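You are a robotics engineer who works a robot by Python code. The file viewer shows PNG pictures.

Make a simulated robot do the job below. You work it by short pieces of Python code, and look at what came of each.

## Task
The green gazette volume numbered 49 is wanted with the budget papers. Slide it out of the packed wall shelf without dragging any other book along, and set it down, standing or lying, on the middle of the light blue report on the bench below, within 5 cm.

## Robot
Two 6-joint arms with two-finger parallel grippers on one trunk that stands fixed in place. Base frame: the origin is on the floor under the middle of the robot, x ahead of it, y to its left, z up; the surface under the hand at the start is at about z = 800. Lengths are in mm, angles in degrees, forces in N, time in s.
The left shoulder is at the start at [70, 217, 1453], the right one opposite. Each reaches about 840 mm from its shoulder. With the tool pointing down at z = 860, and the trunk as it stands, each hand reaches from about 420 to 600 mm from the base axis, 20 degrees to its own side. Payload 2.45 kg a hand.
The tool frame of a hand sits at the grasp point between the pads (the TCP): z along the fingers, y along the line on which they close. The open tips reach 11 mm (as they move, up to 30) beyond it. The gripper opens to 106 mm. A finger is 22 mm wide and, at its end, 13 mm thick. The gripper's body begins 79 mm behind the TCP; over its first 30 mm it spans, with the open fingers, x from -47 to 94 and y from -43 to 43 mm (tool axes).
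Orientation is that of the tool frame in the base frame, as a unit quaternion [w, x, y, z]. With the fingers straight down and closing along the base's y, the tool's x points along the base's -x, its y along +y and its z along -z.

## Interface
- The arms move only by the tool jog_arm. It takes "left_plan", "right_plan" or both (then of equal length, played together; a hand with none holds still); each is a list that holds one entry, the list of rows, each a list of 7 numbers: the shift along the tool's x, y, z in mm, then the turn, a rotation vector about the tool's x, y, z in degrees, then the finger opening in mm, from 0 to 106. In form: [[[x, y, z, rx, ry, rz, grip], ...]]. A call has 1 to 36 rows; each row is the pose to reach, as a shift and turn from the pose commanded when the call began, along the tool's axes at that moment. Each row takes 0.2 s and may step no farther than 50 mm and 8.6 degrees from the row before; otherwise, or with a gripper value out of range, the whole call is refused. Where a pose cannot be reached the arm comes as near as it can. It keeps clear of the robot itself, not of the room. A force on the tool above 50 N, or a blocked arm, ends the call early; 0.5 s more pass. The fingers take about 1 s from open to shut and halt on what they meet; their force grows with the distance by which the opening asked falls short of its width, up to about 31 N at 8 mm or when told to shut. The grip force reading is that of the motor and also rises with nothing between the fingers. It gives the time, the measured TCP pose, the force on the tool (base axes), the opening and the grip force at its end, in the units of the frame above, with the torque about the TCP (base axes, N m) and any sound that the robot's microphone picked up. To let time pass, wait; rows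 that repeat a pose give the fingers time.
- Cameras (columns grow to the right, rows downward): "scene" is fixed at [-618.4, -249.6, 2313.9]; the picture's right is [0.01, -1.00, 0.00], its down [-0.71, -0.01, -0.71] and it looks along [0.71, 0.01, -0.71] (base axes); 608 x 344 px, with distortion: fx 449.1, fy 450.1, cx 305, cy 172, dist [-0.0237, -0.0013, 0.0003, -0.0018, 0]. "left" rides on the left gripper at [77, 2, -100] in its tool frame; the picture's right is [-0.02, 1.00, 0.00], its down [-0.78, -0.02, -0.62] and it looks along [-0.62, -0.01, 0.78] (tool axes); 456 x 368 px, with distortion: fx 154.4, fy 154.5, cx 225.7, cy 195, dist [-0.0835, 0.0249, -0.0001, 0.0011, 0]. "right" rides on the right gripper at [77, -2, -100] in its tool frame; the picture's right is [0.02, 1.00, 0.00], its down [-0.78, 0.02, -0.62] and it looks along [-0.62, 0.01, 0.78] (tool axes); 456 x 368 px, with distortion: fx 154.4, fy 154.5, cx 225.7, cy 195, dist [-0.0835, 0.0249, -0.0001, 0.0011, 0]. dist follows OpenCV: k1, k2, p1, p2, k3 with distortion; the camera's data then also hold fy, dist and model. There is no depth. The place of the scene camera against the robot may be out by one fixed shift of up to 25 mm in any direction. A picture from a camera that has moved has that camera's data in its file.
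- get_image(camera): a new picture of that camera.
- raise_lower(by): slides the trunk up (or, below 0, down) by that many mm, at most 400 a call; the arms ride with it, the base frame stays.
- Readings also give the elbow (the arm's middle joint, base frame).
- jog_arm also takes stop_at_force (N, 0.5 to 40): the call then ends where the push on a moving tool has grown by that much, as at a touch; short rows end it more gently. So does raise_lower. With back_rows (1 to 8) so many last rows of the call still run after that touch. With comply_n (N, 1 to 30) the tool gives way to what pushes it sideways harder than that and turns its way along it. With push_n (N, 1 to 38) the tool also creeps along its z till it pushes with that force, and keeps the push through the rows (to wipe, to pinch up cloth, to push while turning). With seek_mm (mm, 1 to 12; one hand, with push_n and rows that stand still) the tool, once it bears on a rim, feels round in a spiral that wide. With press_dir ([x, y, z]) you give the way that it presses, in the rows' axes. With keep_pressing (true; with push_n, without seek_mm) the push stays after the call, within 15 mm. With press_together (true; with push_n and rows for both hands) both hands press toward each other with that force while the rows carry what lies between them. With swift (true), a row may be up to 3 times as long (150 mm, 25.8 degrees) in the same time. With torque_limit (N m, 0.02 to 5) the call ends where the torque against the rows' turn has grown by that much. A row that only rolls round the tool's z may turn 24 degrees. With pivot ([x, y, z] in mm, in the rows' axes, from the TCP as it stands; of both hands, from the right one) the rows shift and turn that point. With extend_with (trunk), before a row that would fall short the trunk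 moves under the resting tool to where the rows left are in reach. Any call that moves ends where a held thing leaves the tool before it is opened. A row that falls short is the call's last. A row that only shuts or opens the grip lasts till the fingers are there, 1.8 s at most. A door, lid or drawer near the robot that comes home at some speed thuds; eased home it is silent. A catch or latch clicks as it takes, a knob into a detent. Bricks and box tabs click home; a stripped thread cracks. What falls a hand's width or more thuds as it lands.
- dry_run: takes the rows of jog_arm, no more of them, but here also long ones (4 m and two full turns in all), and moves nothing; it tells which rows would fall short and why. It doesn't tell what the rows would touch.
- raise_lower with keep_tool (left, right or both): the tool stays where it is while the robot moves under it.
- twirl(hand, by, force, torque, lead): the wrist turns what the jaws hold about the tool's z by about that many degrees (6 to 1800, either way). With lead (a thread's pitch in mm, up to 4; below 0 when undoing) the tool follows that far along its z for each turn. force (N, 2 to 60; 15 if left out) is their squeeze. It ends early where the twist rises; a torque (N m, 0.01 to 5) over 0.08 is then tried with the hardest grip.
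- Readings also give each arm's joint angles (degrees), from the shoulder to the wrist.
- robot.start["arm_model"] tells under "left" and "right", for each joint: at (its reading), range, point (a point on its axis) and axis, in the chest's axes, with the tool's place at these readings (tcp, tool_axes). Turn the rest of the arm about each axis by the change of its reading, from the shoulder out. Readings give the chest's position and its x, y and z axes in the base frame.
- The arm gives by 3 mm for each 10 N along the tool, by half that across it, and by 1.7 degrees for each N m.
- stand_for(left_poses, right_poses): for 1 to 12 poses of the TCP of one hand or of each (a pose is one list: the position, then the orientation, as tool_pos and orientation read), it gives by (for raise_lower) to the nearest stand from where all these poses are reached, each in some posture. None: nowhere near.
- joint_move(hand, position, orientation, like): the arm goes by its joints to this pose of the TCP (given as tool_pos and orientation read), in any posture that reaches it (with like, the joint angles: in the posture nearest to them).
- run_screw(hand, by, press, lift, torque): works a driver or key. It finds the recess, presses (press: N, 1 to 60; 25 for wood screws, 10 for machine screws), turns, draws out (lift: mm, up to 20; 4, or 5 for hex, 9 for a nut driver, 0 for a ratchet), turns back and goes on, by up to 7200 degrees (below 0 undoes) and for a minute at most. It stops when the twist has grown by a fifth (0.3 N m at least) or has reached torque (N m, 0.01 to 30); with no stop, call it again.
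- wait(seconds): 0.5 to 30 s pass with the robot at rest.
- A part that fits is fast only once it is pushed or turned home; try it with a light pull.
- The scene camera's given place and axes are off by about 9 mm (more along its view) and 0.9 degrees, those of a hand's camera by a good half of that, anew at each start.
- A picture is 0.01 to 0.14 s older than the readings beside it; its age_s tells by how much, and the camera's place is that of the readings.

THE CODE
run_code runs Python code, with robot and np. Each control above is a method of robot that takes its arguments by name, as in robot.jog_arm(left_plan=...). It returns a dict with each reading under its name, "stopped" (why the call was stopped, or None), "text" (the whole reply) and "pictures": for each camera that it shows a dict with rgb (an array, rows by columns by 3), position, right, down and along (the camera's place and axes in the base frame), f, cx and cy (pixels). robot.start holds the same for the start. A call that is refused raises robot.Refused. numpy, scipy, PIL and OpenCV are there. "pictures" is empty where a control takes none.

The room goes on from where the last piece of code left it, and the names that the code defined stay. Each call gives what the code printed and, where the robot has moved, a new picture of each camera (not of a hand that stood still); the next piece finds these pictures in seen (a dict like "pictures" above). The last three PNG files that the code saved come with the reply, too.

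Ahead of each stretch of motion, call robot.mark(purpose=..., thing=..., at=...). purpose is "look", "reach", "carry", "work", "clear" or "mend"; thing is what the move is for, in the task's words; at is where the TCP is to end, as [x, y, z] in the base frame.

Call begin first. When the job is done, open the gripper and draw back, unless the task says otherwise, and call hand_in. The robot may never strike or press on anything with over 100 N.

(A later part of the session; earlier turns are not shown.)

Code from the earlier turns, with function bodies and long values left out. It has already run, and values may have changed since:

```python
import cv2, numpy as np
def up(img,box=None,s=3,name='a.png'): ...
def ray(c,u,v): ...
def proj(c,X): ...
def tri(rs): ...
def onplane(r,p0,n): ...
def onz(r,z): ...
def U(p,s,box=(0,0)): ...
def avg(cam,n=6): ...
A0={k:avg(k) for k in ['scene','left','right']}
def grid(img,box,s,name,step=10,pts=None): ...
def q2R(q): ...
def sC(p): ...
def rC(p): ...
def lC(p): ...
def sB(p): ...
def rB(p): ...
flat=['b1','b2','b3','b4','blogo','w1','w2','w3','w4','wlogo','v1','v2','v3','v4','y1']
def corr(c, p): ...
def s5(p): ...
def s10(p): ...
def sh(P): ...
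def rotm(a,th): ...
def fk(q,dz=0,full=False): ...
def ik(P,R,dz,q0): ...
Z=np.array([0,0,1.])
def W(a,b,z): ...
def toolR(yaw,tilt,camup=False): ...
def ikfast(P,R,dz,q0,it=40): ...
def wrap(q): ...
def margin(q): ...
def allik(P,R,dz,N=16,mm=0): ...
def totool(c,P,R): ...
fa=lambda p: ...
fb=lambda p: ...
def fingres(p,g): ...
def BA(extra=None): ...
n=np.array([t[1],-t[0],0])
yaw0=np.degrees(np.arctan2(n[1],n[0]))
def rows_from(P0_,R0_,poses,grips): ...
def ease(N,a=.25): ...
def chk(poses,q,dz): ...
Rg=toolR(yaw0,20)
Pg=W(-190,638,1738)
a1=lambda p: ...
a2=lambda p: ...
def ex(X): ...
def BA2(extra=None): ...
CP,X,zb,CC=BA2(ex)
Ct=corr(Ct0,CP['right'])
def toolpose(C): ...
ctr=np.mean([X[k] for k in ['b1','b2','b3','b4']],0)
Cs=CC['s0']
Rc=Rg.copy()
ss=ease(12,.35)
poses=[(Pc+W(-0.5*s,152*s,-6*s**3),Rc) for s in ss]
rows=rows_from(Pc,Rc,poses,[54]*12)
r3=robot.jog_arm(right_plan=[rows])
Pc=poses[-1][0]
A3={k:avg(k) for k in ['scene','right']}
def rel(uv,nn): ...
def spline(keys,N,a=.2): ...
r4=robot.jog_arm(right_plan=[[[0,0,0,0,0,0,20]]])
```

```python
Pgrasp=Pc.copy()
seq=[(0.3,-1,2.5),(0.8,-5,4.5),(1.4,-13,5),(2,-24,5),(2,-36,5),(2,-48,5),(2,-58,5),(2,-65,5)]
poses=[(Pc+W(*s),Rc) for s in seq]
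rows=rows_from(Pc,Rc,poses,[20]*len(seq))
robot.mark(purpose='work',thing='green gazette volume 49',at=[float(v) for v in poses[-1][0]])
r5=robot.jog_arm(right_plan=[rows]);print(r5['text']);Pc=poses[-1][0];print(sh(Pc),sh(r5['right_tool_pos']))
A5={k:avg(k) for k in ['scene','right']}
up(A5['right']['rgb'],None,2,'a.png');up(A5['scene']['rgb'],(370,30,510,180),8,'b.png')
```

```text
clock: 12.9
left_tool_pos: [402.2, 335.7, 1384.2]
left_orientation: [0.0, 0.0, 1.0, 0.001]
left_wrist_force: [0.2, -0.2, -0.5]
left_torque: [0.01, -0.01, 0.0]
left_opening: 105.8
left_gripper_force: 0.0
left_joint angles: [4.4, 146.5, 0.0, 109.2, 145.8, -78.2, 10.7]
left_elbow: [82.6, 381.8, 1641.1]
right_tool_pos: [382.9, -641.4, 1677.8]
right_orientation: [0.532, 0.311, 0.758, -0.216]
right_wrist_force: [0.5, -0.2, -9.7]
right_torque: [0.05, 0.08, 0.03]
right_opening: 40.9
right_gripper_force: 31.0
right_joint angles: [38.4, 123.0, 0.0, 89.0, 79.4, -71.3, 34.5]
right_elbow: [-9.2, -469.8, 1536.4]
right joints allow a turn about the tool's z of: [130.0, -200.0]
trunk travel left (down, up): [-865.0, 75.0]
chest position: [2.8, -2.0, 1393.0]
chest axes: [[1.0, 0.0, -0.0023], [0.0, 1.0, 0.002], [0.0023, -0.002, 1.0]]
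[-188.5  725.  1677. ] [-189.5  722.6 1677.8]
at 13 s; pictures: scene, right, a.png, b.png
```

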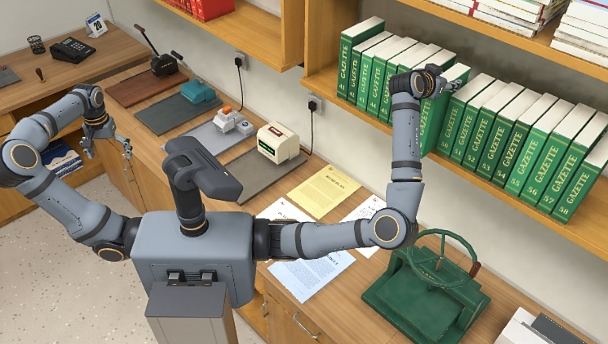

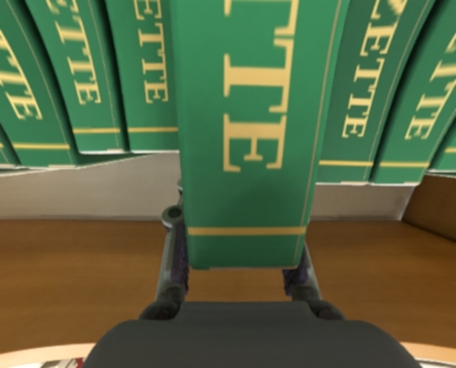

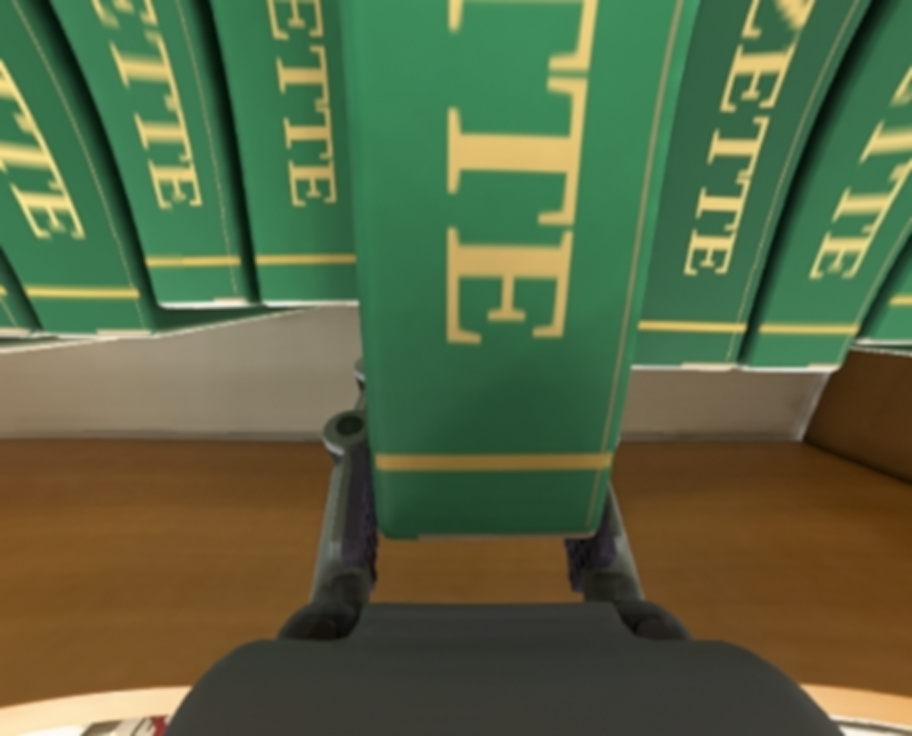

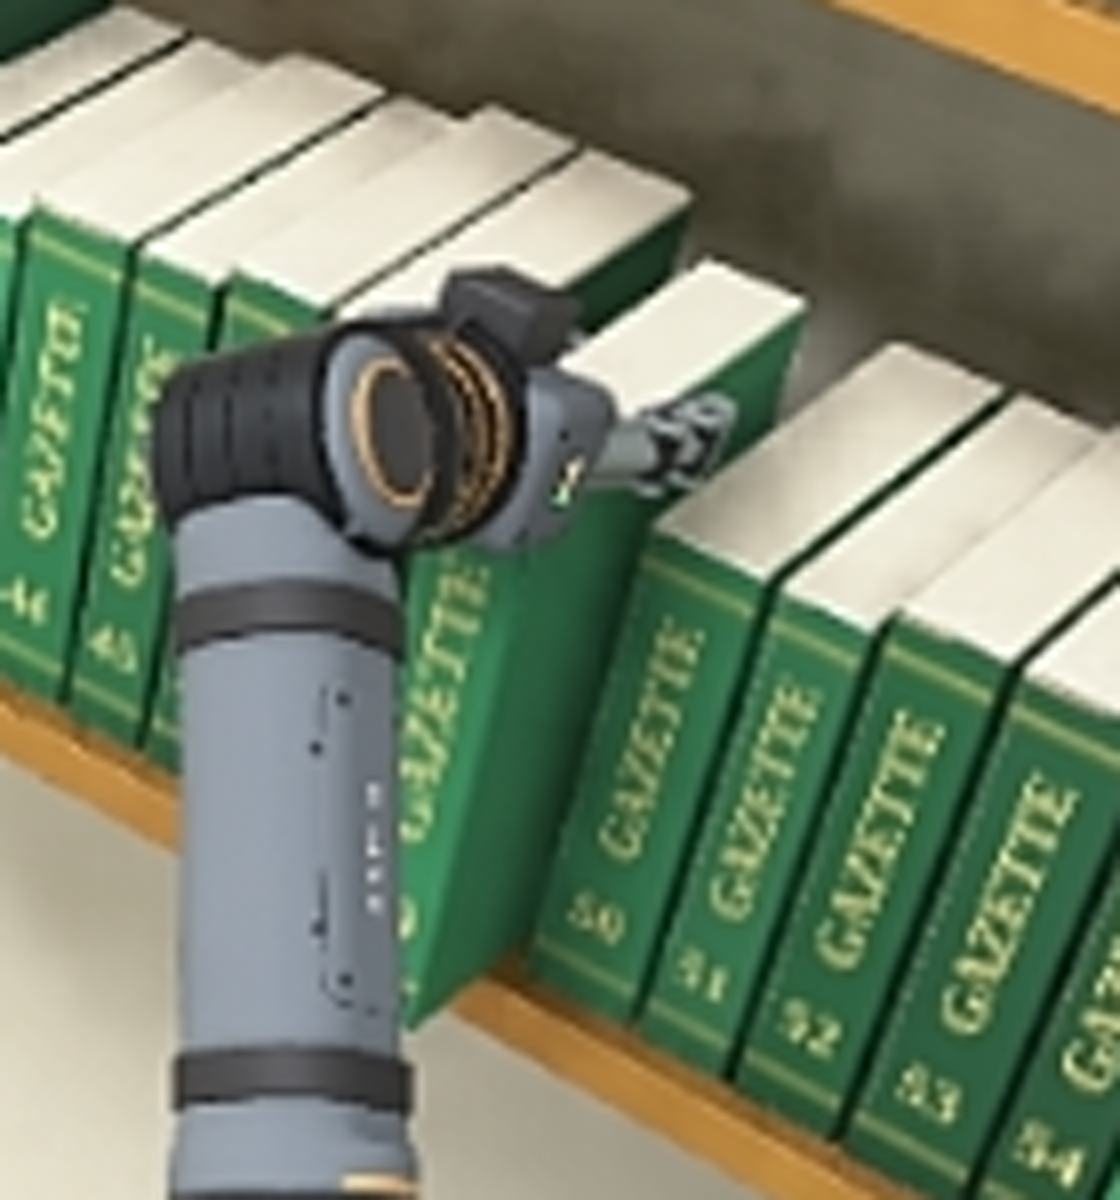

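```python
yawP=15;hP=np.array([np.cos(np.radians(yawP)),np.sin(np.radians(yawP)),0])
Pp=ctr-13*hP;sp=sh(Pp)
keys=[(-188.5,725,1677,yaw0),(-188.5,660,1677,yaw0),(-188.5,615,1677,yaw0),(-183,582,1677,yaw0+1),(-155,548,1674,yaw0+9),(-70,513,1660,yaw0+32),(sp[0],sp[1],1640,yawP)]
K=spline(keys,26,.2)
poses=[(W(*k[:3]),toolR(k[3],20)) for k in K]
q=np.array(r5['right_joint angles'])
for (P,R),k in zip(poses,K):
    q,e=ikfast(P,R,-60,q);h=np.array([np.cos(np.radians(k[3])),np.sin(np.radians(k[3])),0]);l=np.cross(Z,h)
    cs=np.array([sh(P+96*h+s*21*l) for s in (-1,1)])
    print(k,q,'m%.0f'%margin(q),'far',cs[:,:2].ravel())
rows=rows_from(Pc,Rc,poses,[20]*len(poses))
print(robot.dry_run(right_plan=[rows])['text'])
# what is under the left hand and near the trunk's way down
Cl=CC['l0']
for p in [(315,190),(456,107)]: print('left counter foot',onz(ray(Cl,*p),0))
for p in [(696,0),(1090,680)]: print('bench edge',sh(onz(ray(CC['r0'],*U(p,3)),796)))
```

```text
[-188.5  720.8 1677.   -44.5] [ 37.6 123.2   0.   88.8  79.6 -71.   34.7] m24 far [-209.5  816.8 -167.5  816.8]
[-188.5  712.3 1677.   -44.5] [ 39.4 122.7   0.   90.4  78.9 -72.6  35. ] m24 far [-209.5  808.3 -167.5  808.3]
[-188.5  699.4 1677.   -44.5] [ 42.1 122.    0.   92.8  78.1 -75.   35.5] m25 far [-209.5  795.4 -167.5  795.4]
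[-188.5  682.1 1677.   -44.5] [ 45.4 121.4   0.   95.7  77.6 -78.   36.1] m26 far [-209.5  778.1 -167.5  778.1]
[-188.5  660.6 1677.   -44.5] [ 49.1 120.9   0.   99.1  77.4 -81.5  36.8] m26 far [-209.5  756.6 -167.5  756.6]
[-188.5  637.7 1677.   -44.5] [ 52.7 120.9   0.  102.3  77.9 -84.7  37.5] m26 far [-209.5  733.7 -167.5  733.7]
[-188.5  615.  1677.   -44.5] [ 55.8 121.7   0.  105.3  79.3 -87.3  38.4] m25 far [-209.5  711.  -167.5  711. ]
[-185.6  591.7 1677.   -43.9] [ 58.3 123.6   0.  108.1  82.  -88.7  39.4] m23 far [-205.7  687.9 -163.7  687.5]
[-179.   573.1 1676.8  -42.5] [ 60.  125.7   0.  110.1  85.5 -88.6  39.9] m21 far [-196.7  669.7 -154.7  668.3]
[-166.9  557.9 1675.5  -38.9] [ 61.7 126.9   0.  111.8  89.7 -87.4  39.1] m20 far [-178.6  655.5 -136.8  651.4]
[-153.4  546.9 1673.8  -35. ] [ 63.  127.5   0.  112.9  93.4 -85.8  38. ] m20 far [-158.3  645.  -116.9  638.1]
[-139.9  538.5 1671.9  -31.2] [ 63.9 127.6   0.  113.8  96.6 -84.1  36.9] m19 far [-138.4  636.8  -97.5  627.2]
[-125.5  531.3 1669.6  -27.3] [ 64.6 127.4   0.  114.7  99.6 -82.5  35.7] m20 far [-117.2  629.2  -77.1  616.8]
[-110.6  525.  1667.1  -23.2] [ 65.1 126.8   0.  115.4 102.4 -80.8  34.3] m20 far [-95.2 622.1 -56.1 606.8]
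[ -95.2  519.7 1664.4  -19. ] [ 65.4 125.9   0.  116.  104.8 -79.1  32.9] m21 far [-72.9 615.4 -35.  597.4]
[ -79.6  515.3 1661.6  -14.9] [ 65.4 124.8   0.  116.5 107.1 -77.4  31.5] m22 far [-50.6 609.2 -14.  588.5]
[ -64.1  511.7 1659.   -11. ] [ 65.  123.8   0.  116.9 109.2 -75.5  30. ] m23 far [-28.6 603.3   6.4 580.1]
[ -48.3  508.3 1656.4   -7.1] [ 64.4 122.9   0.  117.2 111.3 -73.4  28.4] m24 far [ -6.7 597.3  26.7 571.8]
[ -32.3  505.1 1653.7   -3.2] [ 63.5 122.1   0.  117.5 113.4 -71.1  26.7] m25 far [ 15.2 591.1  46.8 563.3]
[ -16.1  502.2 1650.9    0.7] [ 62.2 121.6   0.  117.7 115.7 -68.6  24.7] m25 far [ 37.1 584.8  66.8 555. ]
[   0.4  499.7 1648.1    4.5] [ 60.5 121.3   0.  117.8 118.3 -65.7  22.3] m26 far [ 59.  578.5  86.6 546.8]
[  16.   497.8 1645.4    8.1] [ 58.5 121.4   0.  117.7 121.  -62.7  19.7] m26 far [ 79.5 572.9 105.  539.5]
[  28.7  496.7 1643.2   10.9] [ 56.6 121.8   0.  117.5 123.6 -60.   17.1] m25 far [ 95.7 568.6 119.6 534. ]
[  38.1  496.2 1641.6   13. ] [ 55.1 122.3   0.  117.3 125.8 -57.9  14.9] m25 far [107.8 565.5 130.4 530.1]
[  44.4  496.  1640.5   14.4] [ 54.  122.6   0.  117.2 127.3 -56.6  13.4] m24 far [115.6 563.6 137.4 527.7]
[  47.3  495.9 1640.    15. ] [ 53.4 122.8   0.  117.1 128.1 -55.9  12.6] m24 far [119.3 562.8 140.7 526.6]
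every row is in reach
left counter foot [1481.4 1458.6   -0. ]
left counter foot [ 571.5 2423.3    0. ]
bench edge [-147.   323.6  796. ]
bench edge [1368.4  347.3  796. ]
at 13 s; pictures: scene
```

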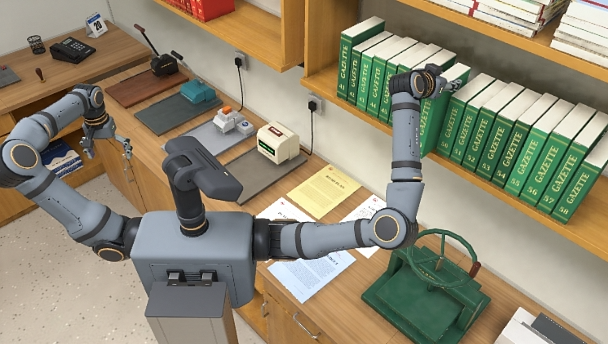

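```python
robot.mark(purpose='carry',thing='green gazette volume 49',at=[float(v) for v in poses[-1][0]])
r6=robot.jog_arm(right_plan=[rows]);print(r6['text']);Pc,Rc=poses[-1];print(Pc,sh(Pc),sh(r6['right_tool_pos']))
A6={k:avg(k) for k in ['scene','right']}
up(A6['scene']['rgb'],(180,0,608,344),3,'b.png')
```

```text
clock: 19.3
left_tool_pos: [403.5, 335.8, 1383.0]
left_orientation: [0.0, 0.0, 1.0, 0.0]
left_wrist_force: [1.4, 0.5, 0.0]
left_torque: [-0.01, -0.01, 0.01]
left_opening: 105.8
left_gripper_force: 0.1
left_joint angles: [4.3, 146.6, 0.0, 109.2, 145.9, -78.2, 10.6]
left_elbow: [82.7, 381.0, 1641.5]
right_tool_pos: [385.2, -315.5, 1639.4]
right_orientation: [0.568, -0.108, 0.812, 0.074]
right_wrist_force: [-0.8, 0.2, -9.1]
right_torque: [0.0, 0.11, 0.02]
right_opening: 40.9
right_gripper_force: 31.1
right_joint angles: [54.7, 122.2, 0.0, 117.4, 127.7, -57.0, 13.0]
right_elbow: [-40.0, -470.0, 1509.3]
right joints allow a turn about the tool's z of: [160.0, -180.0]
trunk travel left (down, up): [-865.0, 75.0]
chest position: [3.1, -2.3, 1392.0]
chest axes: [[1.0, 0.0, -0.0023], [0.0, 1.0, 0.0013], [0.0023, -0.0013, 1.0]]
[ 387.  -313.6 1640. ] [  47.3  495.9 1640. ] [  44.7  495.9 1639.4]
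at 19 s; pictures: scene, right, b.png
```

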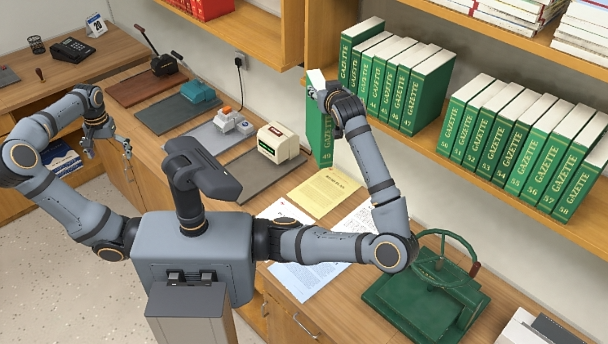

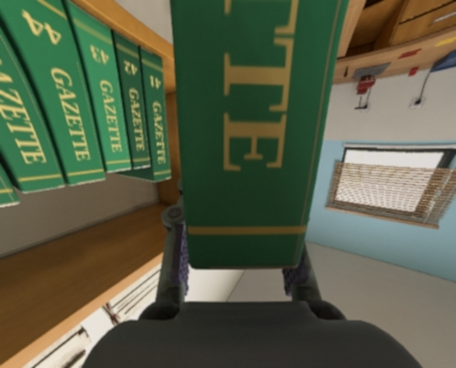

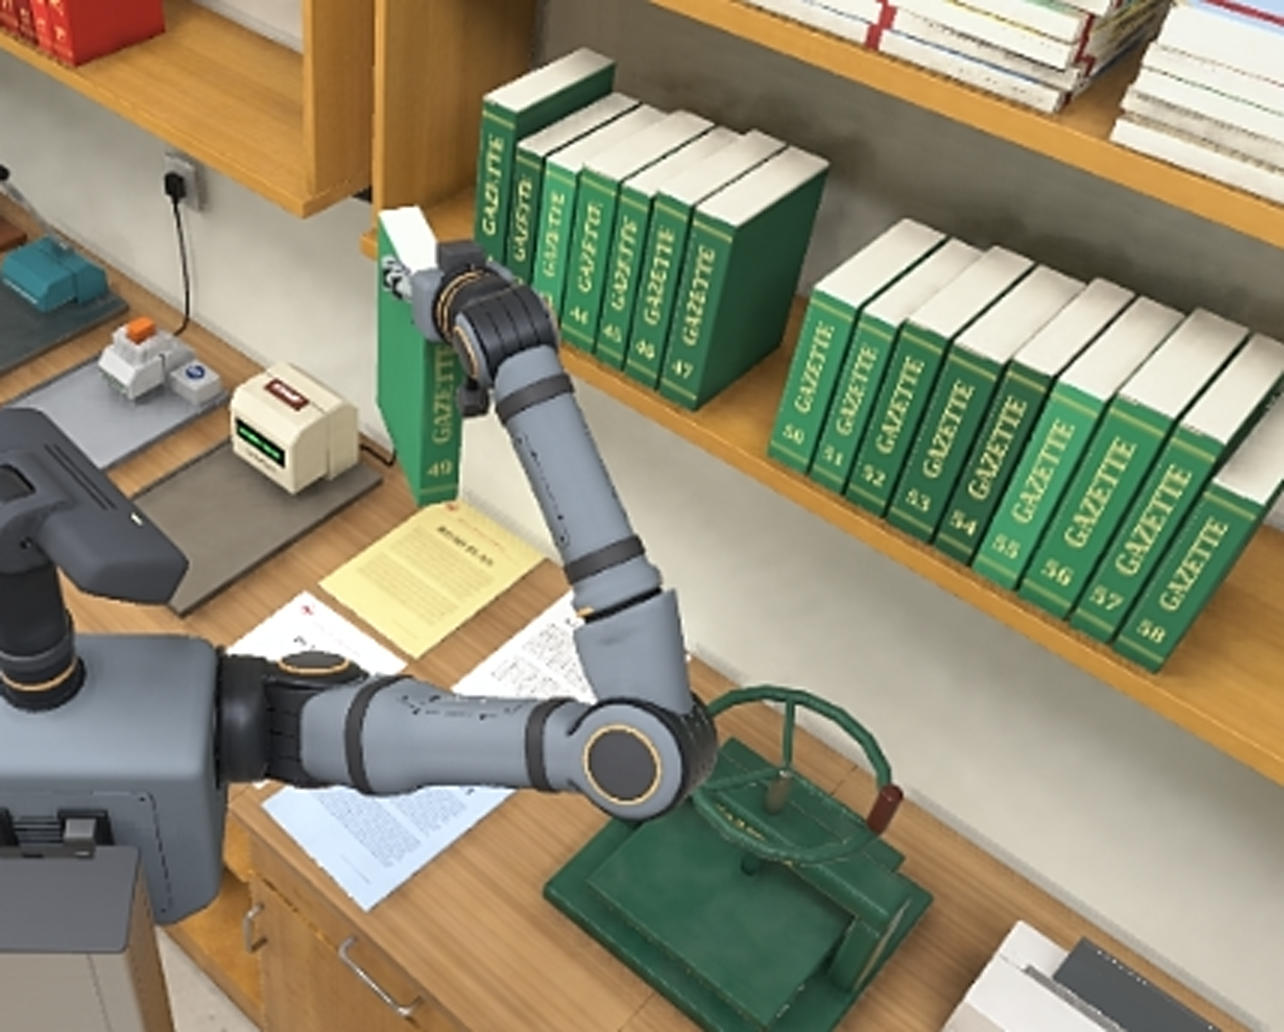

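```python
def clear(q,dz):
    pts=fk(q,dz,True)[2];out=[]
    for a,b in [(pts[1],pts[3]),(pts[3],pts[5])]:
        s=np.array([sh(a+(b-a)*u) for u in np.linspace(0,1,21)])
        dd=np.hypot(np.maximum(0,322-s[:,1]),np.maximum(0,s[:,2]-803));out.append(round(dd.min()))
    return out,sh(pts[3])
qn=np.array(r6['right_joint angles'])
for dzz in [-620,-635,-650,-680]:
    print('ride',dzz,1640+60+dzz,clear(qn,dzz))
    for yw in [0,5,10,15]:
        h=np.array([np.cos(np.radians(yw)),np.sin(np.radians(yw)),0]);P=ctr-13*h
        o=[]
        for z in [1035,1015]:
            q,e=ikfast(np.r_[P[:2],z],toolR(yw,20),dzz,qn,80);o.append((round(margin(q)),*clear(q,dzz)) if e<1 else None)
        print('  ',yw,o)
# book's bottom relative to the TCP, from the scene picture
grid(A6['scene']['rgb'],(295,60,355,180),10,'a.png',pts=proj(Cs,[Pc+hP*a+np.cross(Z,hP)*b+Z*c_ for a in (-68,95) for b in (-20,20) for c_ in (7,-223)]))
```

```text
ride -620 1080 ([110, 147], array([-364.3,  298.7,  947.7]))
   0 [(13, [111, 144], array([-367.1,  295.1,  944.4])), (10, [54, 71], array([-330.6,  395.3,  874.4]))]
   5 [(15, [73, 95], array([-351.3,  360.4,  897.6])), None]
   10 [None, None]
   15 [None, None]
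ride -635 1065 ([101, 132], array([-364.3,  298.7,  932.7]))
   0 [(16, [116, 166], array([-364.5,  258.5,  956.4])), (12, [91, 115], array([-365.6,  311.3,  917.7]))]
   5 [(18, [97, 123], array([-366. ,  303.1,  924.9])), (14, [38, 54], array([-328.2,  398.6,  856.7]))]
   10 [(19, [66, 88], array([-355.3,  350.2,  890.6])), None]
   15 [(21, [29, 41], array([-310.5,  418.9,  844.3])), None]
ride -650 1050 ([91, 117], array([-364.3,  298.7,  917.7]))
   0 [(9, [117, 182], array([-357.3,  232.8,  961.1])), (15, [106, 141], array([-366.1,  269.2,  933.4]))]
   5 [(18, [107, 145], array([-364.3,  268.2,  937.4])), (17, [76, 95], array([-364.2,  318.3,  898.3]))]
   10 [(22, [88, 112], array([-364.8,  302.7,  913.1])), (18, [35, 54], array([-343.3,  375.8,  857. ]))]
   15 [(24, [66, 87], array([-359.4,  334.2,  890.3])), None]
ride -680 1020 ([72, 88], array([-364.3,  298.7,  887.7]))
   0 [(0, [120, 199], array([-338.9,  199. ,  959.4])), (6, [116, 173], array([-351.5,  219.4,  941.8]))]
   5 [(7, [114, 171], array([-349.4,  225.6,  944.1])), (13, [104, 138], array([-360.3,  251.1,  921.5]))]
   10 [(12, [105, 145], array([-355.6,  250.2,  929.4])), (21, [86, 106], array([-363.8,  281.3,  901.2]))]
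   15 [(17, [94, 123], array([-358.6,  272.3,  915.9])), (26, [65, 81], array([-362.9,  307.9,  882.8]))]
at 19 s; pictures: a.png
```

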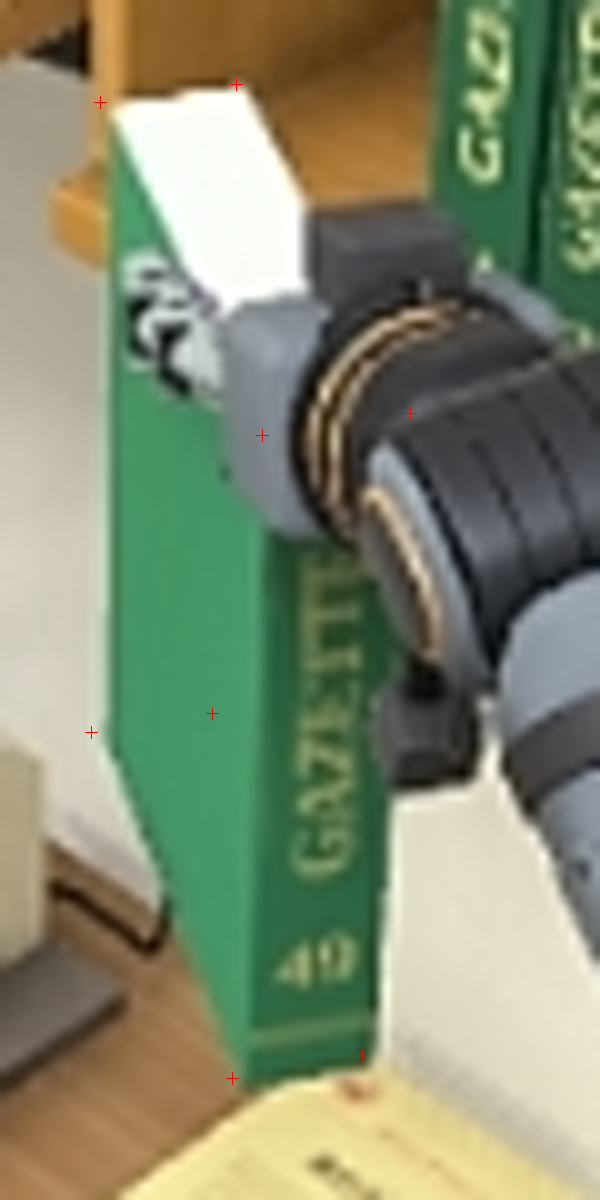

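```python
robot.mark(purpose='carry',thing='green gazette volume 49',at=[float(Pc[0]),float(Pc[1]),1050.])
r7=robot.raise_lower(by=-400);print(r7['text']);Pc=Pc-400*Z
A7={k:avg(k) for k in ['scene','left']}
Cl7=corr(A7['left'],CP['left'])
pp=proj(Cl7,[X[k] for k in flat]);print(dict(zip(flat,pp)))
grid(A7['left']['rgb'],(0,0,228,368),4,'a.png',pts=pp)
up(A7['scene']['rgb'],(120,100,480,344),4,'b.png')
```

```text
clock: 24.7
left_tool_pos: [401.8, 336.9, 984.0]
left_orientation: [0.0, 0.0, 1.0, 0.0]
left_wrist_force: [-0.6, 0.7, -0.3]
left_torque: [0.0, 0.01, 0.0]
left_opening: 105.8
left_gripper_force: 0.2
left_joint angles: [4.3, 146.7, 0.0, 109.1, 146.0, -78.2, 10.5]
left_elbow: [78.5, 381.6, 1243.5]
right_tool_pos: [383.3, -312.4, 1240.2]
right_orientation: [0.568, -0.108, 0.812, 0.074]
right_wrist_force: [0.4, -0.6, -9.8]
right_torque: [-0.01, 0.14, 0.0]
right_opening: 40.9
right_gripper_force: 30.9
right_joint angles: [54.6, 122.4, 0.0, 117.4, 128.0, -56.9, 12.9]
right_elbow: [-42.9, -470.2, 1107.2]
trunk travel left (down, up): [-465.0, 475.0]
chest position: [2.2, 0.8, 993.0]
chest axes: [[1.0, 0.0, -0.002], [0.0, 1.0, 0.0009], [0.002, -0.0009, 1.0]]
{'b1': array([-36.5, 210. ]), 'b2': array([-605.9,  113.6]), 'b3': array([-2842.5, -1025.6]), 'b4': array([-43.6, 123.7]), 'blogo': array([-66.7, 198.3]), 'w1': array([-45.9, 256.2]), 'w2': array([-332.2,  244.1]), 'w3': array([-707.4,  115. ]), 'w4': array([-59.4, 210.5]), 'wlogo': array([-67.7, 251.2]), 'v1': array([-16.3, 141.1]), 'v2': array([104.1, 197.5]), 'v3': array([ 82.4, 247.5]), 'v4': array([ -4.5, 220.1]), 'y1': array([ -7.2, 261. ])}
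at 25 s; pictures: scene, right, left, a.png, b.png
```

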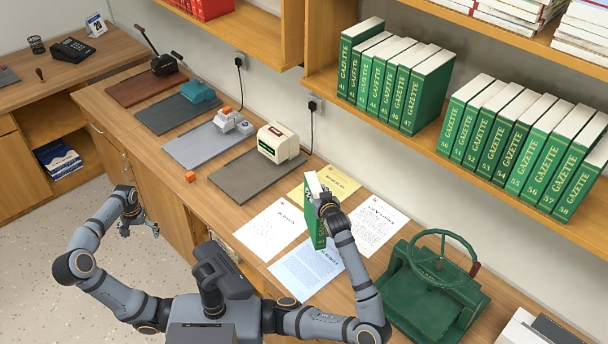

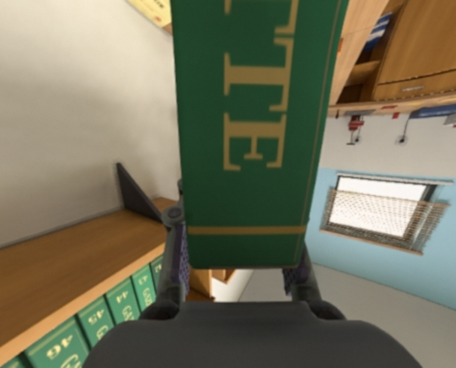

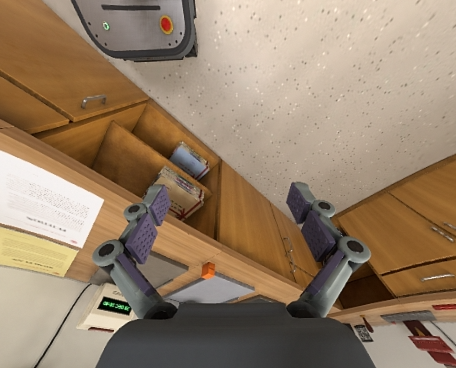

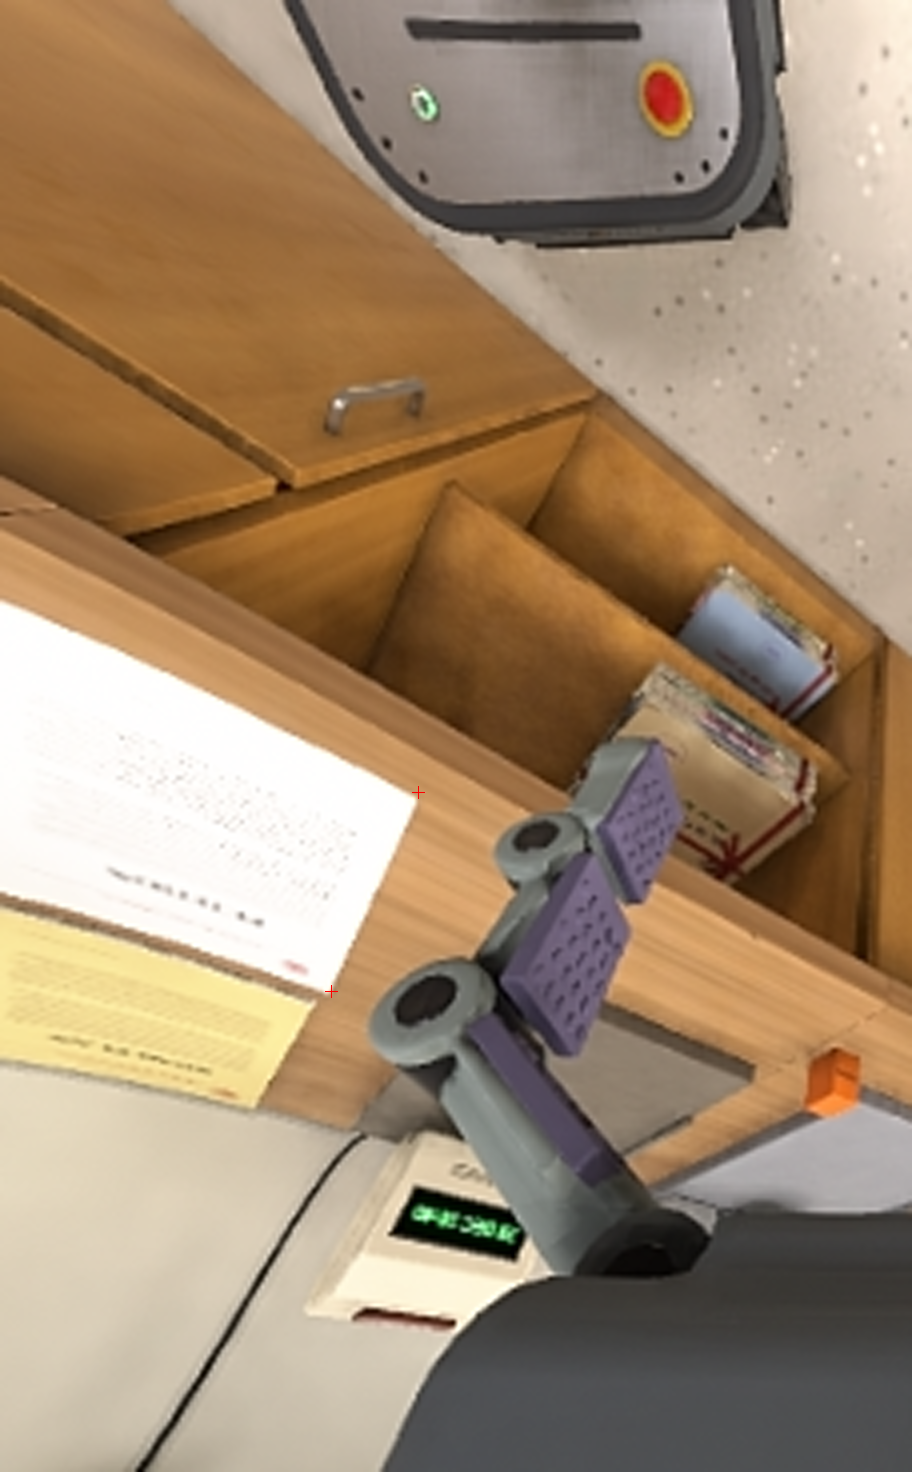

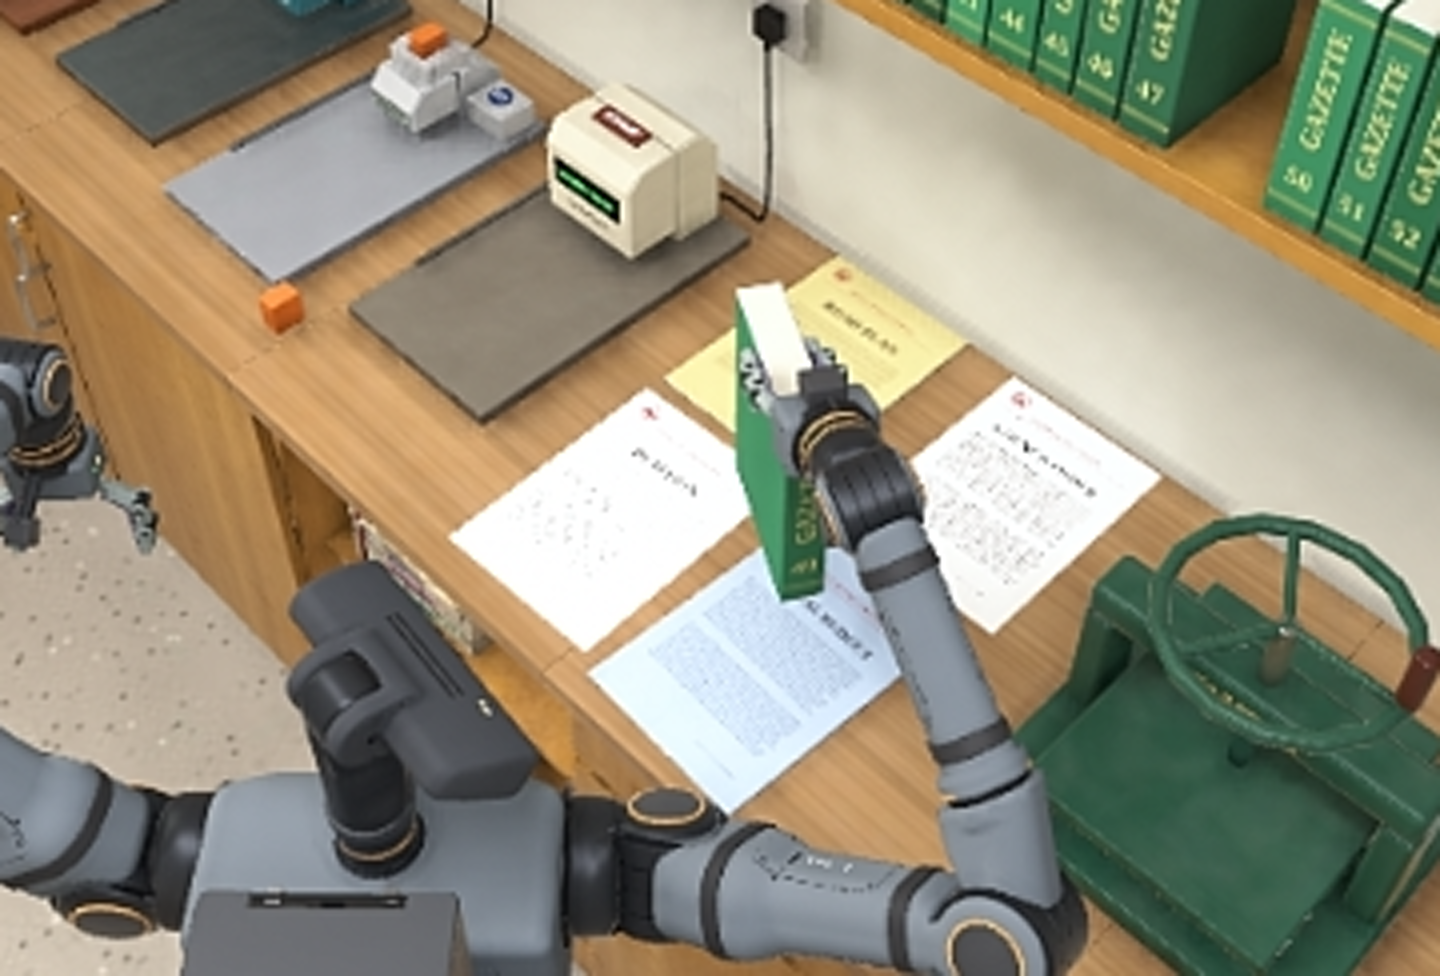

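```python
r8=robot.raise_lower(by=-190);print(r8['text']);Pc=Pc-190*Z
A8={k:avg(k) for k in ['scene']}
box=lambda P,h,zz=(7,-226):[P+h*a+np.cross(Z,h)*b+Z*c_ for a in (-68,95) for b in (-20,20) for c_ in zz]
grid(A8['scene']['rgb'],(240,180,440,344),6,'a.png',pts=proj(Cs,box(Pc,hP)+[ctr]))
yawF=4;hF=np.array([np.cos(np.radians(yawF)),np.sin(np.radians(yawF)),0]);PF=ctr-13*hF+np.array([0,2,0])
ss=ease(7,.4)
poses=[(np.r_[(Pc+(PF-Pc)*s)[:2],1050-14*s],toolR(yawP+(yawF-yawP)*s,20)) for s in ss]
poses2=[(np.r_[PF[:2],z],toolR(yawF,20)) for z in (1030,1022,1014)]
q=np.array(r8['right_joint angles'])
for P,R in poses+poses2:
    q,e=ikfast(P,R,-650,q);print(P,q,round(margin(q)),clear(q,-650))
print(robot.dry_run(right_plan=[rows_from(Pc,Rc,poses+poses2,[20]*10)])['text'])
```

```text
clock: 27.6
left_tool_pos: [401.5, 336.6, 793.2]
left_orientation: [0.0, 0.0, 1.0, 0.001]
left_wrist_force: [-0.1, 1.1, 0.5]
left_torque: [0.01, -0.01, -0.01]
left_opening: 105.8
left_gripper_force: 0.0
left_joint angles: [4.2, 146.7, 0.0, 109.1, 146.0, -78.1, 10.6]
left_elbow: [80.9, 381.0, 1051.4]
right_tool_pos: [382.5, -311.3, 1051.5]
right_orientation: [0.568, -0.108, 0.812, 0.074]
right_wrist_force: [0.2, -0.4, -8.8]
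right_torque: [-0.01, 0.11, 0.0]
right_opening: 40.9
right_gripper_force: 31.3
right_joint angles: [54.6, 122.4, 0.0, 117.4, 127.9, -56.9, 12.9]
right_elbow: [-41.6, -468.1, 917.2]
trunk travel left (down, up): [-275.0, 665.0]
chest position: [2.4, -0.8, 802.7]
chest axes: [[1.0, 0.0, -0.0023], [0.0, 1.0, 0.001], [0.0023, -0.001, 1.0]]
[ 387.  -313.4 1049.2] [ 53.4 123.2   0.  117.5 127.6 -55.7  13.5] 24 ([94, 122], array([-363. ,  296.2,  922.6]))
[ 387.  -312.8 1047.3] [ 53.5 124.    0.  118.4 126.4 -55.2  15.5] 23 ([96, 125], array([-363.5,  292.2,  924.6]))
[ 386.9 -311.9 1044.5] [ 53.6 125.5   0.  119.9 124.7 -54.4  18.6] 21 ([99, 131], array([-364. ,  285.3,  928.3]))
[ 386.8 -310.9 1041.5] [ 53.5 127.5   0.  121.3 123.3 -53.4  21.8] 19 ([104, 138], array([-364.1,  276.4,  933.5]))
[ 386.7 -310.  1038.6] [ 53.2 129.7   0.  122.6 122.3 -52.4  24.6] 17 ([108, 147], array([-363.6,  266.6,  939.5]))
[ 386.7 -309.4 1036.8] [ 53.  131.4   0.  123.4 121.9 -51.6  26.4] 16 ([111, 154], array([-362.9,  259.3,  944. ]))
[ 386.6 -309.2 1036. ] [ 52.9 132.2   0.  123.8 121.7 -51.2  27.1] 15 ([112, 158], array([-362.4,  256. ,  946.1]))
[ 386.6 -309.2 1030. ] [ 53.9 129.4   0.  124.9 118.7 -52.8  29.1] 18 ([107, 145], array([-364.7,  267. ,  937.3]))
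[ 386.6 -309.2 1022. ] [ 55.3 125.2   0.  126.5 114.3 -55.6  31.7] 18 ([99, 127], array([-366.5,  284.3,  923.8]))
[ 386.6 -309.2 1014. ] [ 57.  120.    0.  128.  109.7 -59.4  34.3] 16 ([85, 106], array([-366. ,  305.6,  907.5]))
every row is in reach
at 28 s; pictures: scene, right, left, a.png
```

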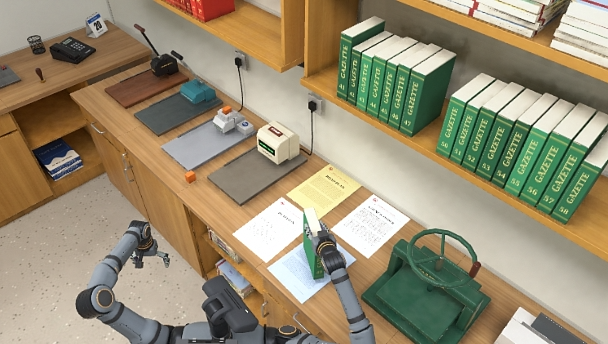

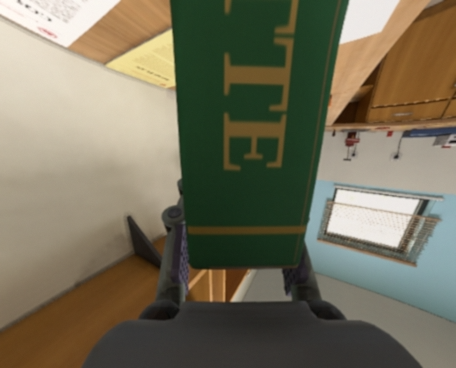

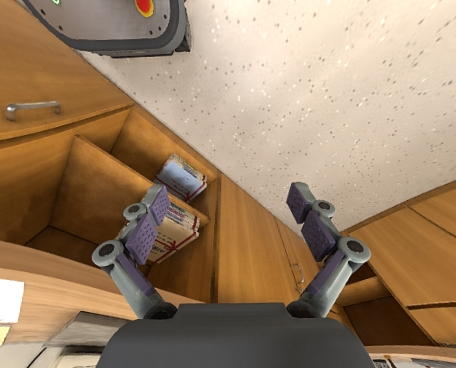

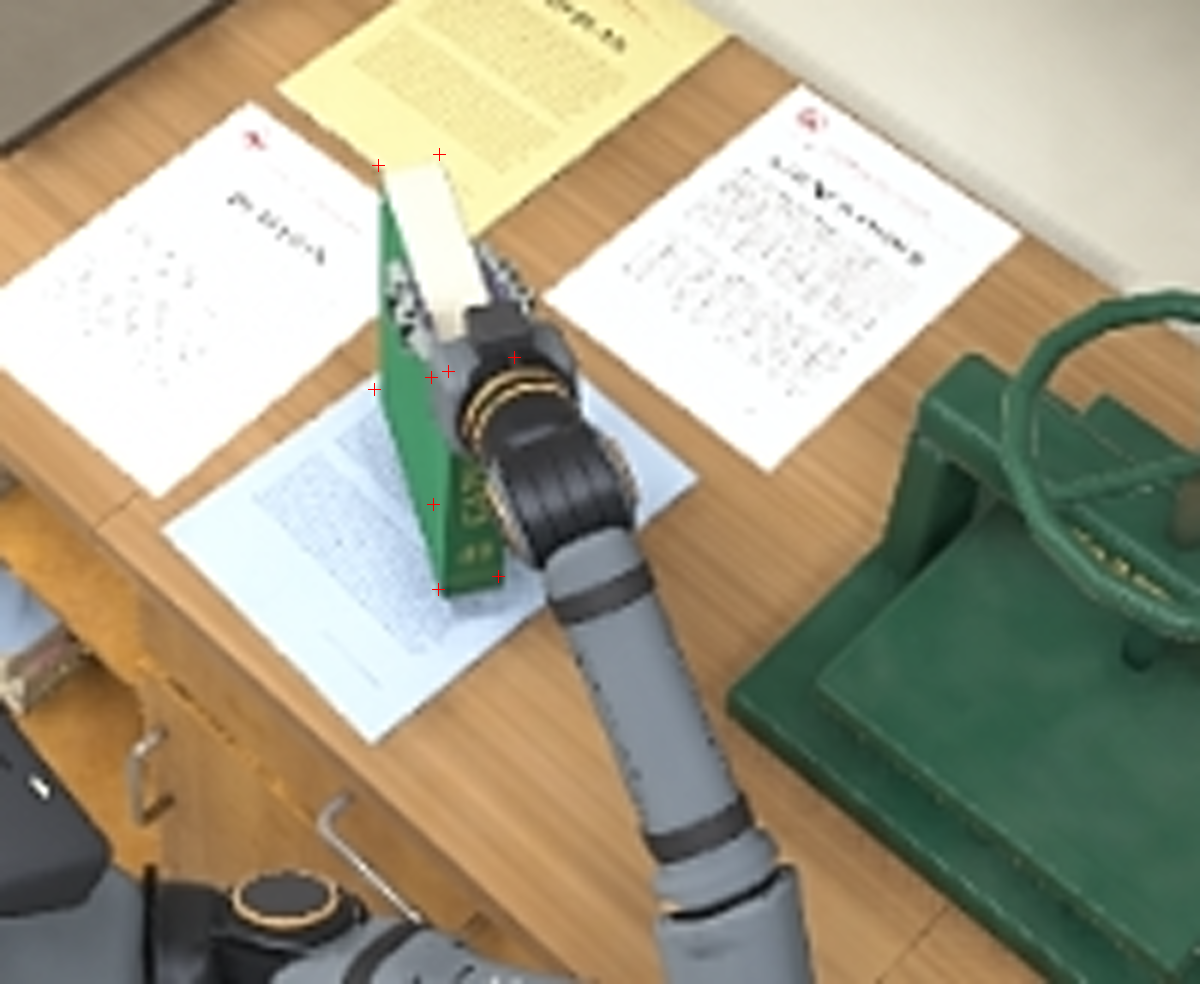

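```python
PF=PF+np.array([3,1,0])
u=np.arange(1,8)/7;s_=3*u**2-2*u**3
poses=[(np.r_[(Pc+(PF-Pc)*s)[:2],1050-15*w],toolR(yawP+(yawF-yawP)*s,20)) for s,w in zip(s_,u)]
poses+=[(np.r_[PF[:2],z],toolR(yawF,20)) for z in np.arange(1033.5,1011,-1.5)]
rows=rows_from(Pc,Rc,poses,[20]*len(poses));print(len(rows))
robot.mark(purpose='carry',thing='green gazette volume 49',at=[float(PF[0]),float(PF[1]),1023.])
r9=robot.jog_arm(right_plan=[rows],stop_at_force=7);print(r9['text'])
A9={k:avg(k) for k in ['scene','right']}
grid(A9['scene']['rgb'],(240,180,440,344),6,'a.png',pts=proj(Cs,[ctr]))
```

```text
22
clock: 30.6
left_tool_pos: [401.3, 336.8, 792.7]
left_orientation: [0.0, 0.0, 1.0, 0.0]
left_wrist_force: [0.0, 0.1, 0.4]
left_torque: [-0.01, -0.01, -0.01]
left_opening: 105.8
left_gripper_force: 0.1
left_joint angles: [4.1, 146.7, 0.0, 109.1, 145.9, -78.0, 10.6]
left_elbow: [81.2, 378.8, 1053.3]
right_tool_pos: [387.3, -307.0, 1031.9]
right_orientation: [0.573, -0.028, 0.819, 0.018]
right_wrist_force: [-0.1, 0.1, -9.7]
right_torque: [0.08, 0.17, -0.05]
right_opening: 40.9
right_gripper_force: 30.6
right_joint angles: [53.7, 131.7, 0.0, 124.8, 120.8, -51.7, 28.2]
right_elbow: [-71.0, -439.8, 943.2]
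right joints allow a turn about the tool's z of: [140.0, -200.0]
trunk travel left (down, up): [-276.0, 664.0]
chest position: [2.2, -0.6, 802.5]
chest axes: [[1.0, 0.0, -0.002], [0.0, 1.0, 0.0007], [0.002, -0.0007, 1.0]]
stopped in row 12 (right hand): the force on the tool changed by as much as was asked; the commanded pose now lies on the row's line, as far along as the tool got
at 31 s; pictures: scene, right, a.png
```

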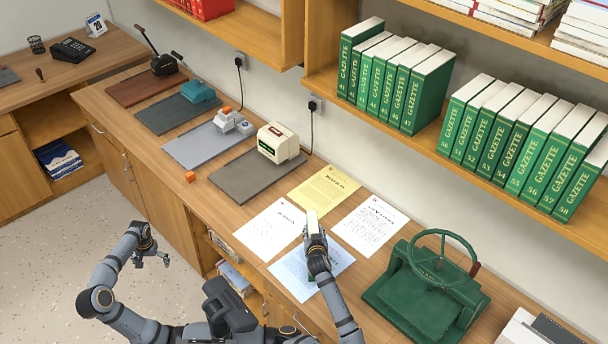

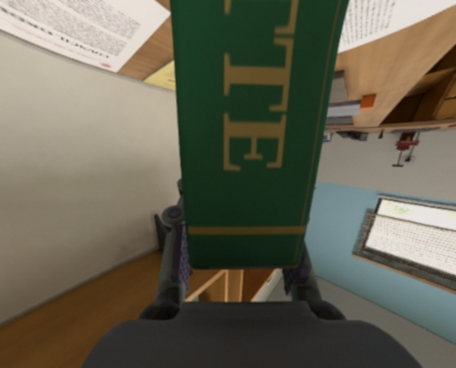

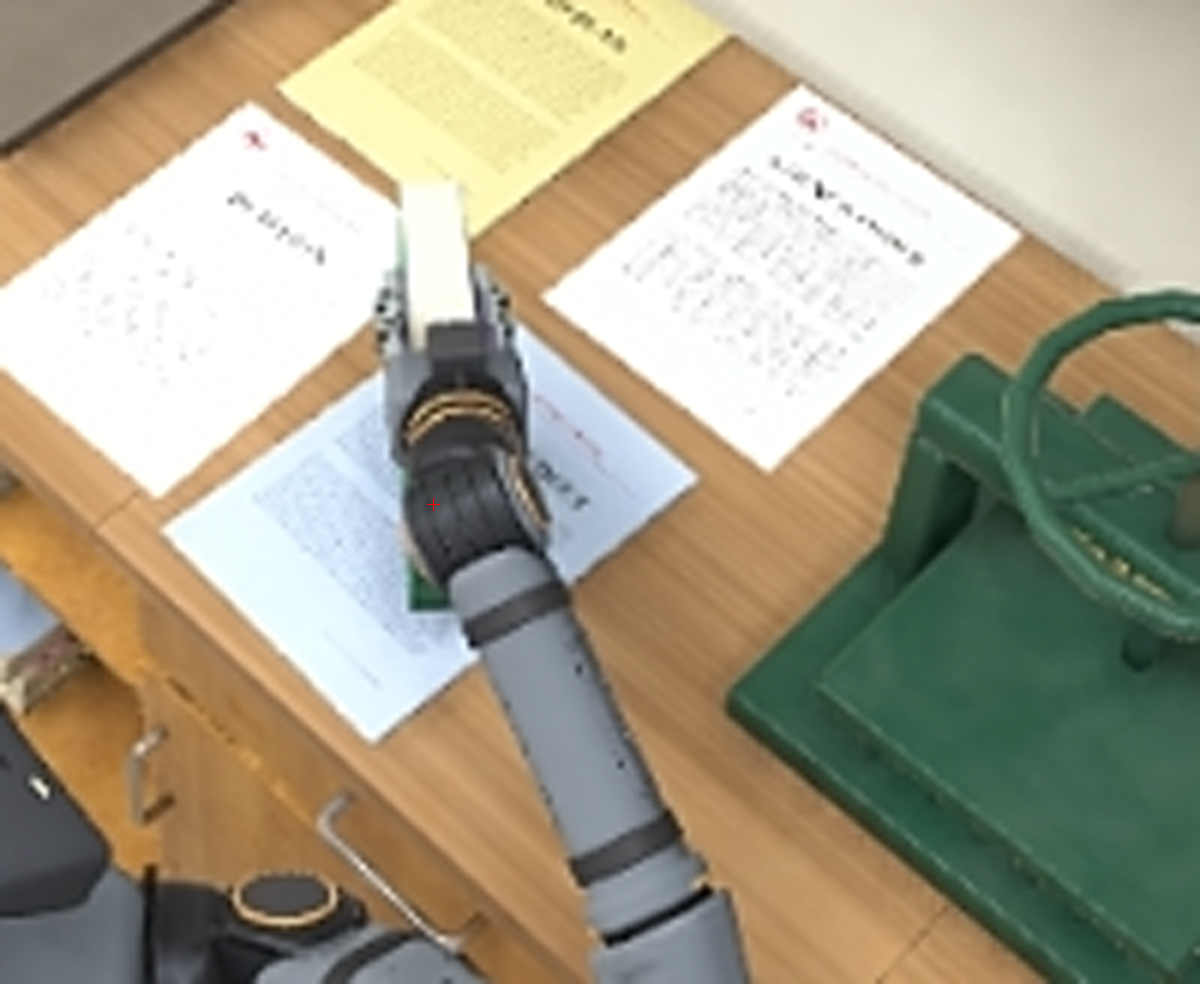

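```python
Rc=toolR(yawF,20);Pc=np.r_[PF[:2],1031.]
poses=[(Pc-Z*d_,Rc) for d_ in (1,2,3)]
robot.mark(purpose='carry',thing='green gazette volume 49',at=[float(v) for v in poses[-1][0]])
r10=robot.jog_arm(right_plan=[rows_from(Pc,Rc,poses,[20]*3)]);print(r10['text']);Pc=poses[-1][0]
```

```text
clock: 31.4
left_tool_pos: [401.0, 336.8, 791.9]
left_orientation: [0.0, 0.0, 1.0, 0.0]
left_wrist_force: [0.1, 1.4, 0.6]
left_torque: [0.01, 0.0, 0.03]
left_opening: 105.8
left_gripper_force: 0.0
left_joint angles: [4.1, 146.6, 0.0, 109.2, 145.9, -78.0, 10.6]
left_elbow: [81.2, 378.8, 1053.3]
right_tool_pos: [387.2, -307.3, 1032.0]
right_orientation: [0.574, -0.029, 0.818, 0.018]
right_wrist_force: [2.7, -0.7, 1.6]
right_torque: [-0.06, 0.19, 0.02]
right_opening: 40.9
right_gripper_force: 30.5
right_joint angles: [54.0, 130.7, 0.0, 124.9, 119.8, -52.2, 28.5]
right_elbow: [-71.3, -445.4, 939.9]
right joints allow a turn about the tool's z of: [140.0, -200.0]
trunk travel left (down, up): [-276.0, 664.0]
chest position: [0.3, -1.0, 803.1]
chest axes: [[1.0, 0.0001, -0.0018], [-0.0001, 1.0, 0.0001], [0.0018, -0.0001, 1.0]]
at 31 s; pictures: scene
```

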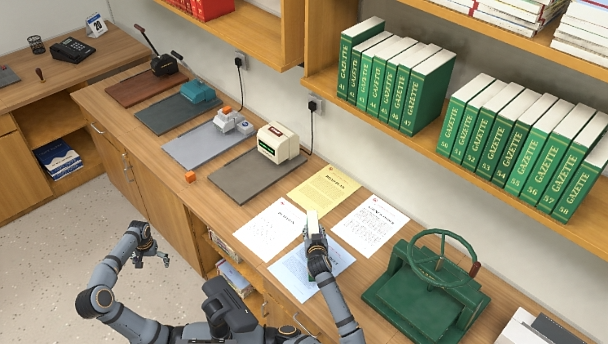

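```python
robot.mark(purpose='clear',thing='green gazette volume 49',at=[float(Pc[0]),float(Pc[1]),float(Pc[2]+200)])
r11=robot.jog_arm(right_plan=[[[0,0,0,0,0,0,100]]]);print(r11['right_opening'],r11['right_wrist_force'],r11['stopped'])
if r11['right_opening']>85 and np.linalg.norm(r11['right_wrist_force'])<4:
    r12=robot.raise_lower(by=200);print(r12['text'])
A12={k:avg(k) for k in ['scene','right']}
grid(A12['scene']['rgb'],(240,150,440,344),6,'a.png',pts=proj(Cs,[ctr]+[X[k] for k in ['b1','b2','b3','b4']]))
up(A12['right']['rgb'],None,2,'b.png')
up(np.hstack([A0['scene']['rgb'][0:240,320:608],A12['scene']['rgb'][0:240,320:608]]),None,3,'c.png')
```

```text
100.1 [0.6, 0.3, 1.0] None
clock: 36.6
left_tool_pos: [400.3, 337.4, 992.5]
left_orientation: [0.001, 0.0, 1.0, 0.0]
left_wrist_force: [-1.2, -0.2, -0.4]
left_torque: [0.02, -0.01, -0.03]
left_opening: 105.8
left_gripper_force: 0.0
left_joint angles: [4.2, 146.8, 0.0, 109.1, 146.0, -78.1, 10.5]
left_elbow: [82.8, 379.1, 1252.3]
right_tool_pos: [386.6, -307.3, 1230.9]
right_orientation: [0.572, -0.027, 0.819, 0.018]
right_wrist_force: [-1.1, 1.3, -0.5]
right_torque: [0.0, -0.01, -0.03]
right_opening: 100.1
right_gripper_force: 0.1
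right_joint angles: [53.5, 130.6, 0.0, 124.6, 119.7, -52.2, 28.5]
right_elbow: [-66.4, -443.0, 1141.2]
trunk travel left (down, up): [-476.0, 464.0]
chest position: [1.0, 0.4, 1001.2]
chest axes: [[1.0, 0.0, -0.0011], [0.0, 1.0, 0.0], [0.0011, 0.0, 1.0]]
at 37 s; pictures: scene, right, left, a.png, b.png, c.png
```

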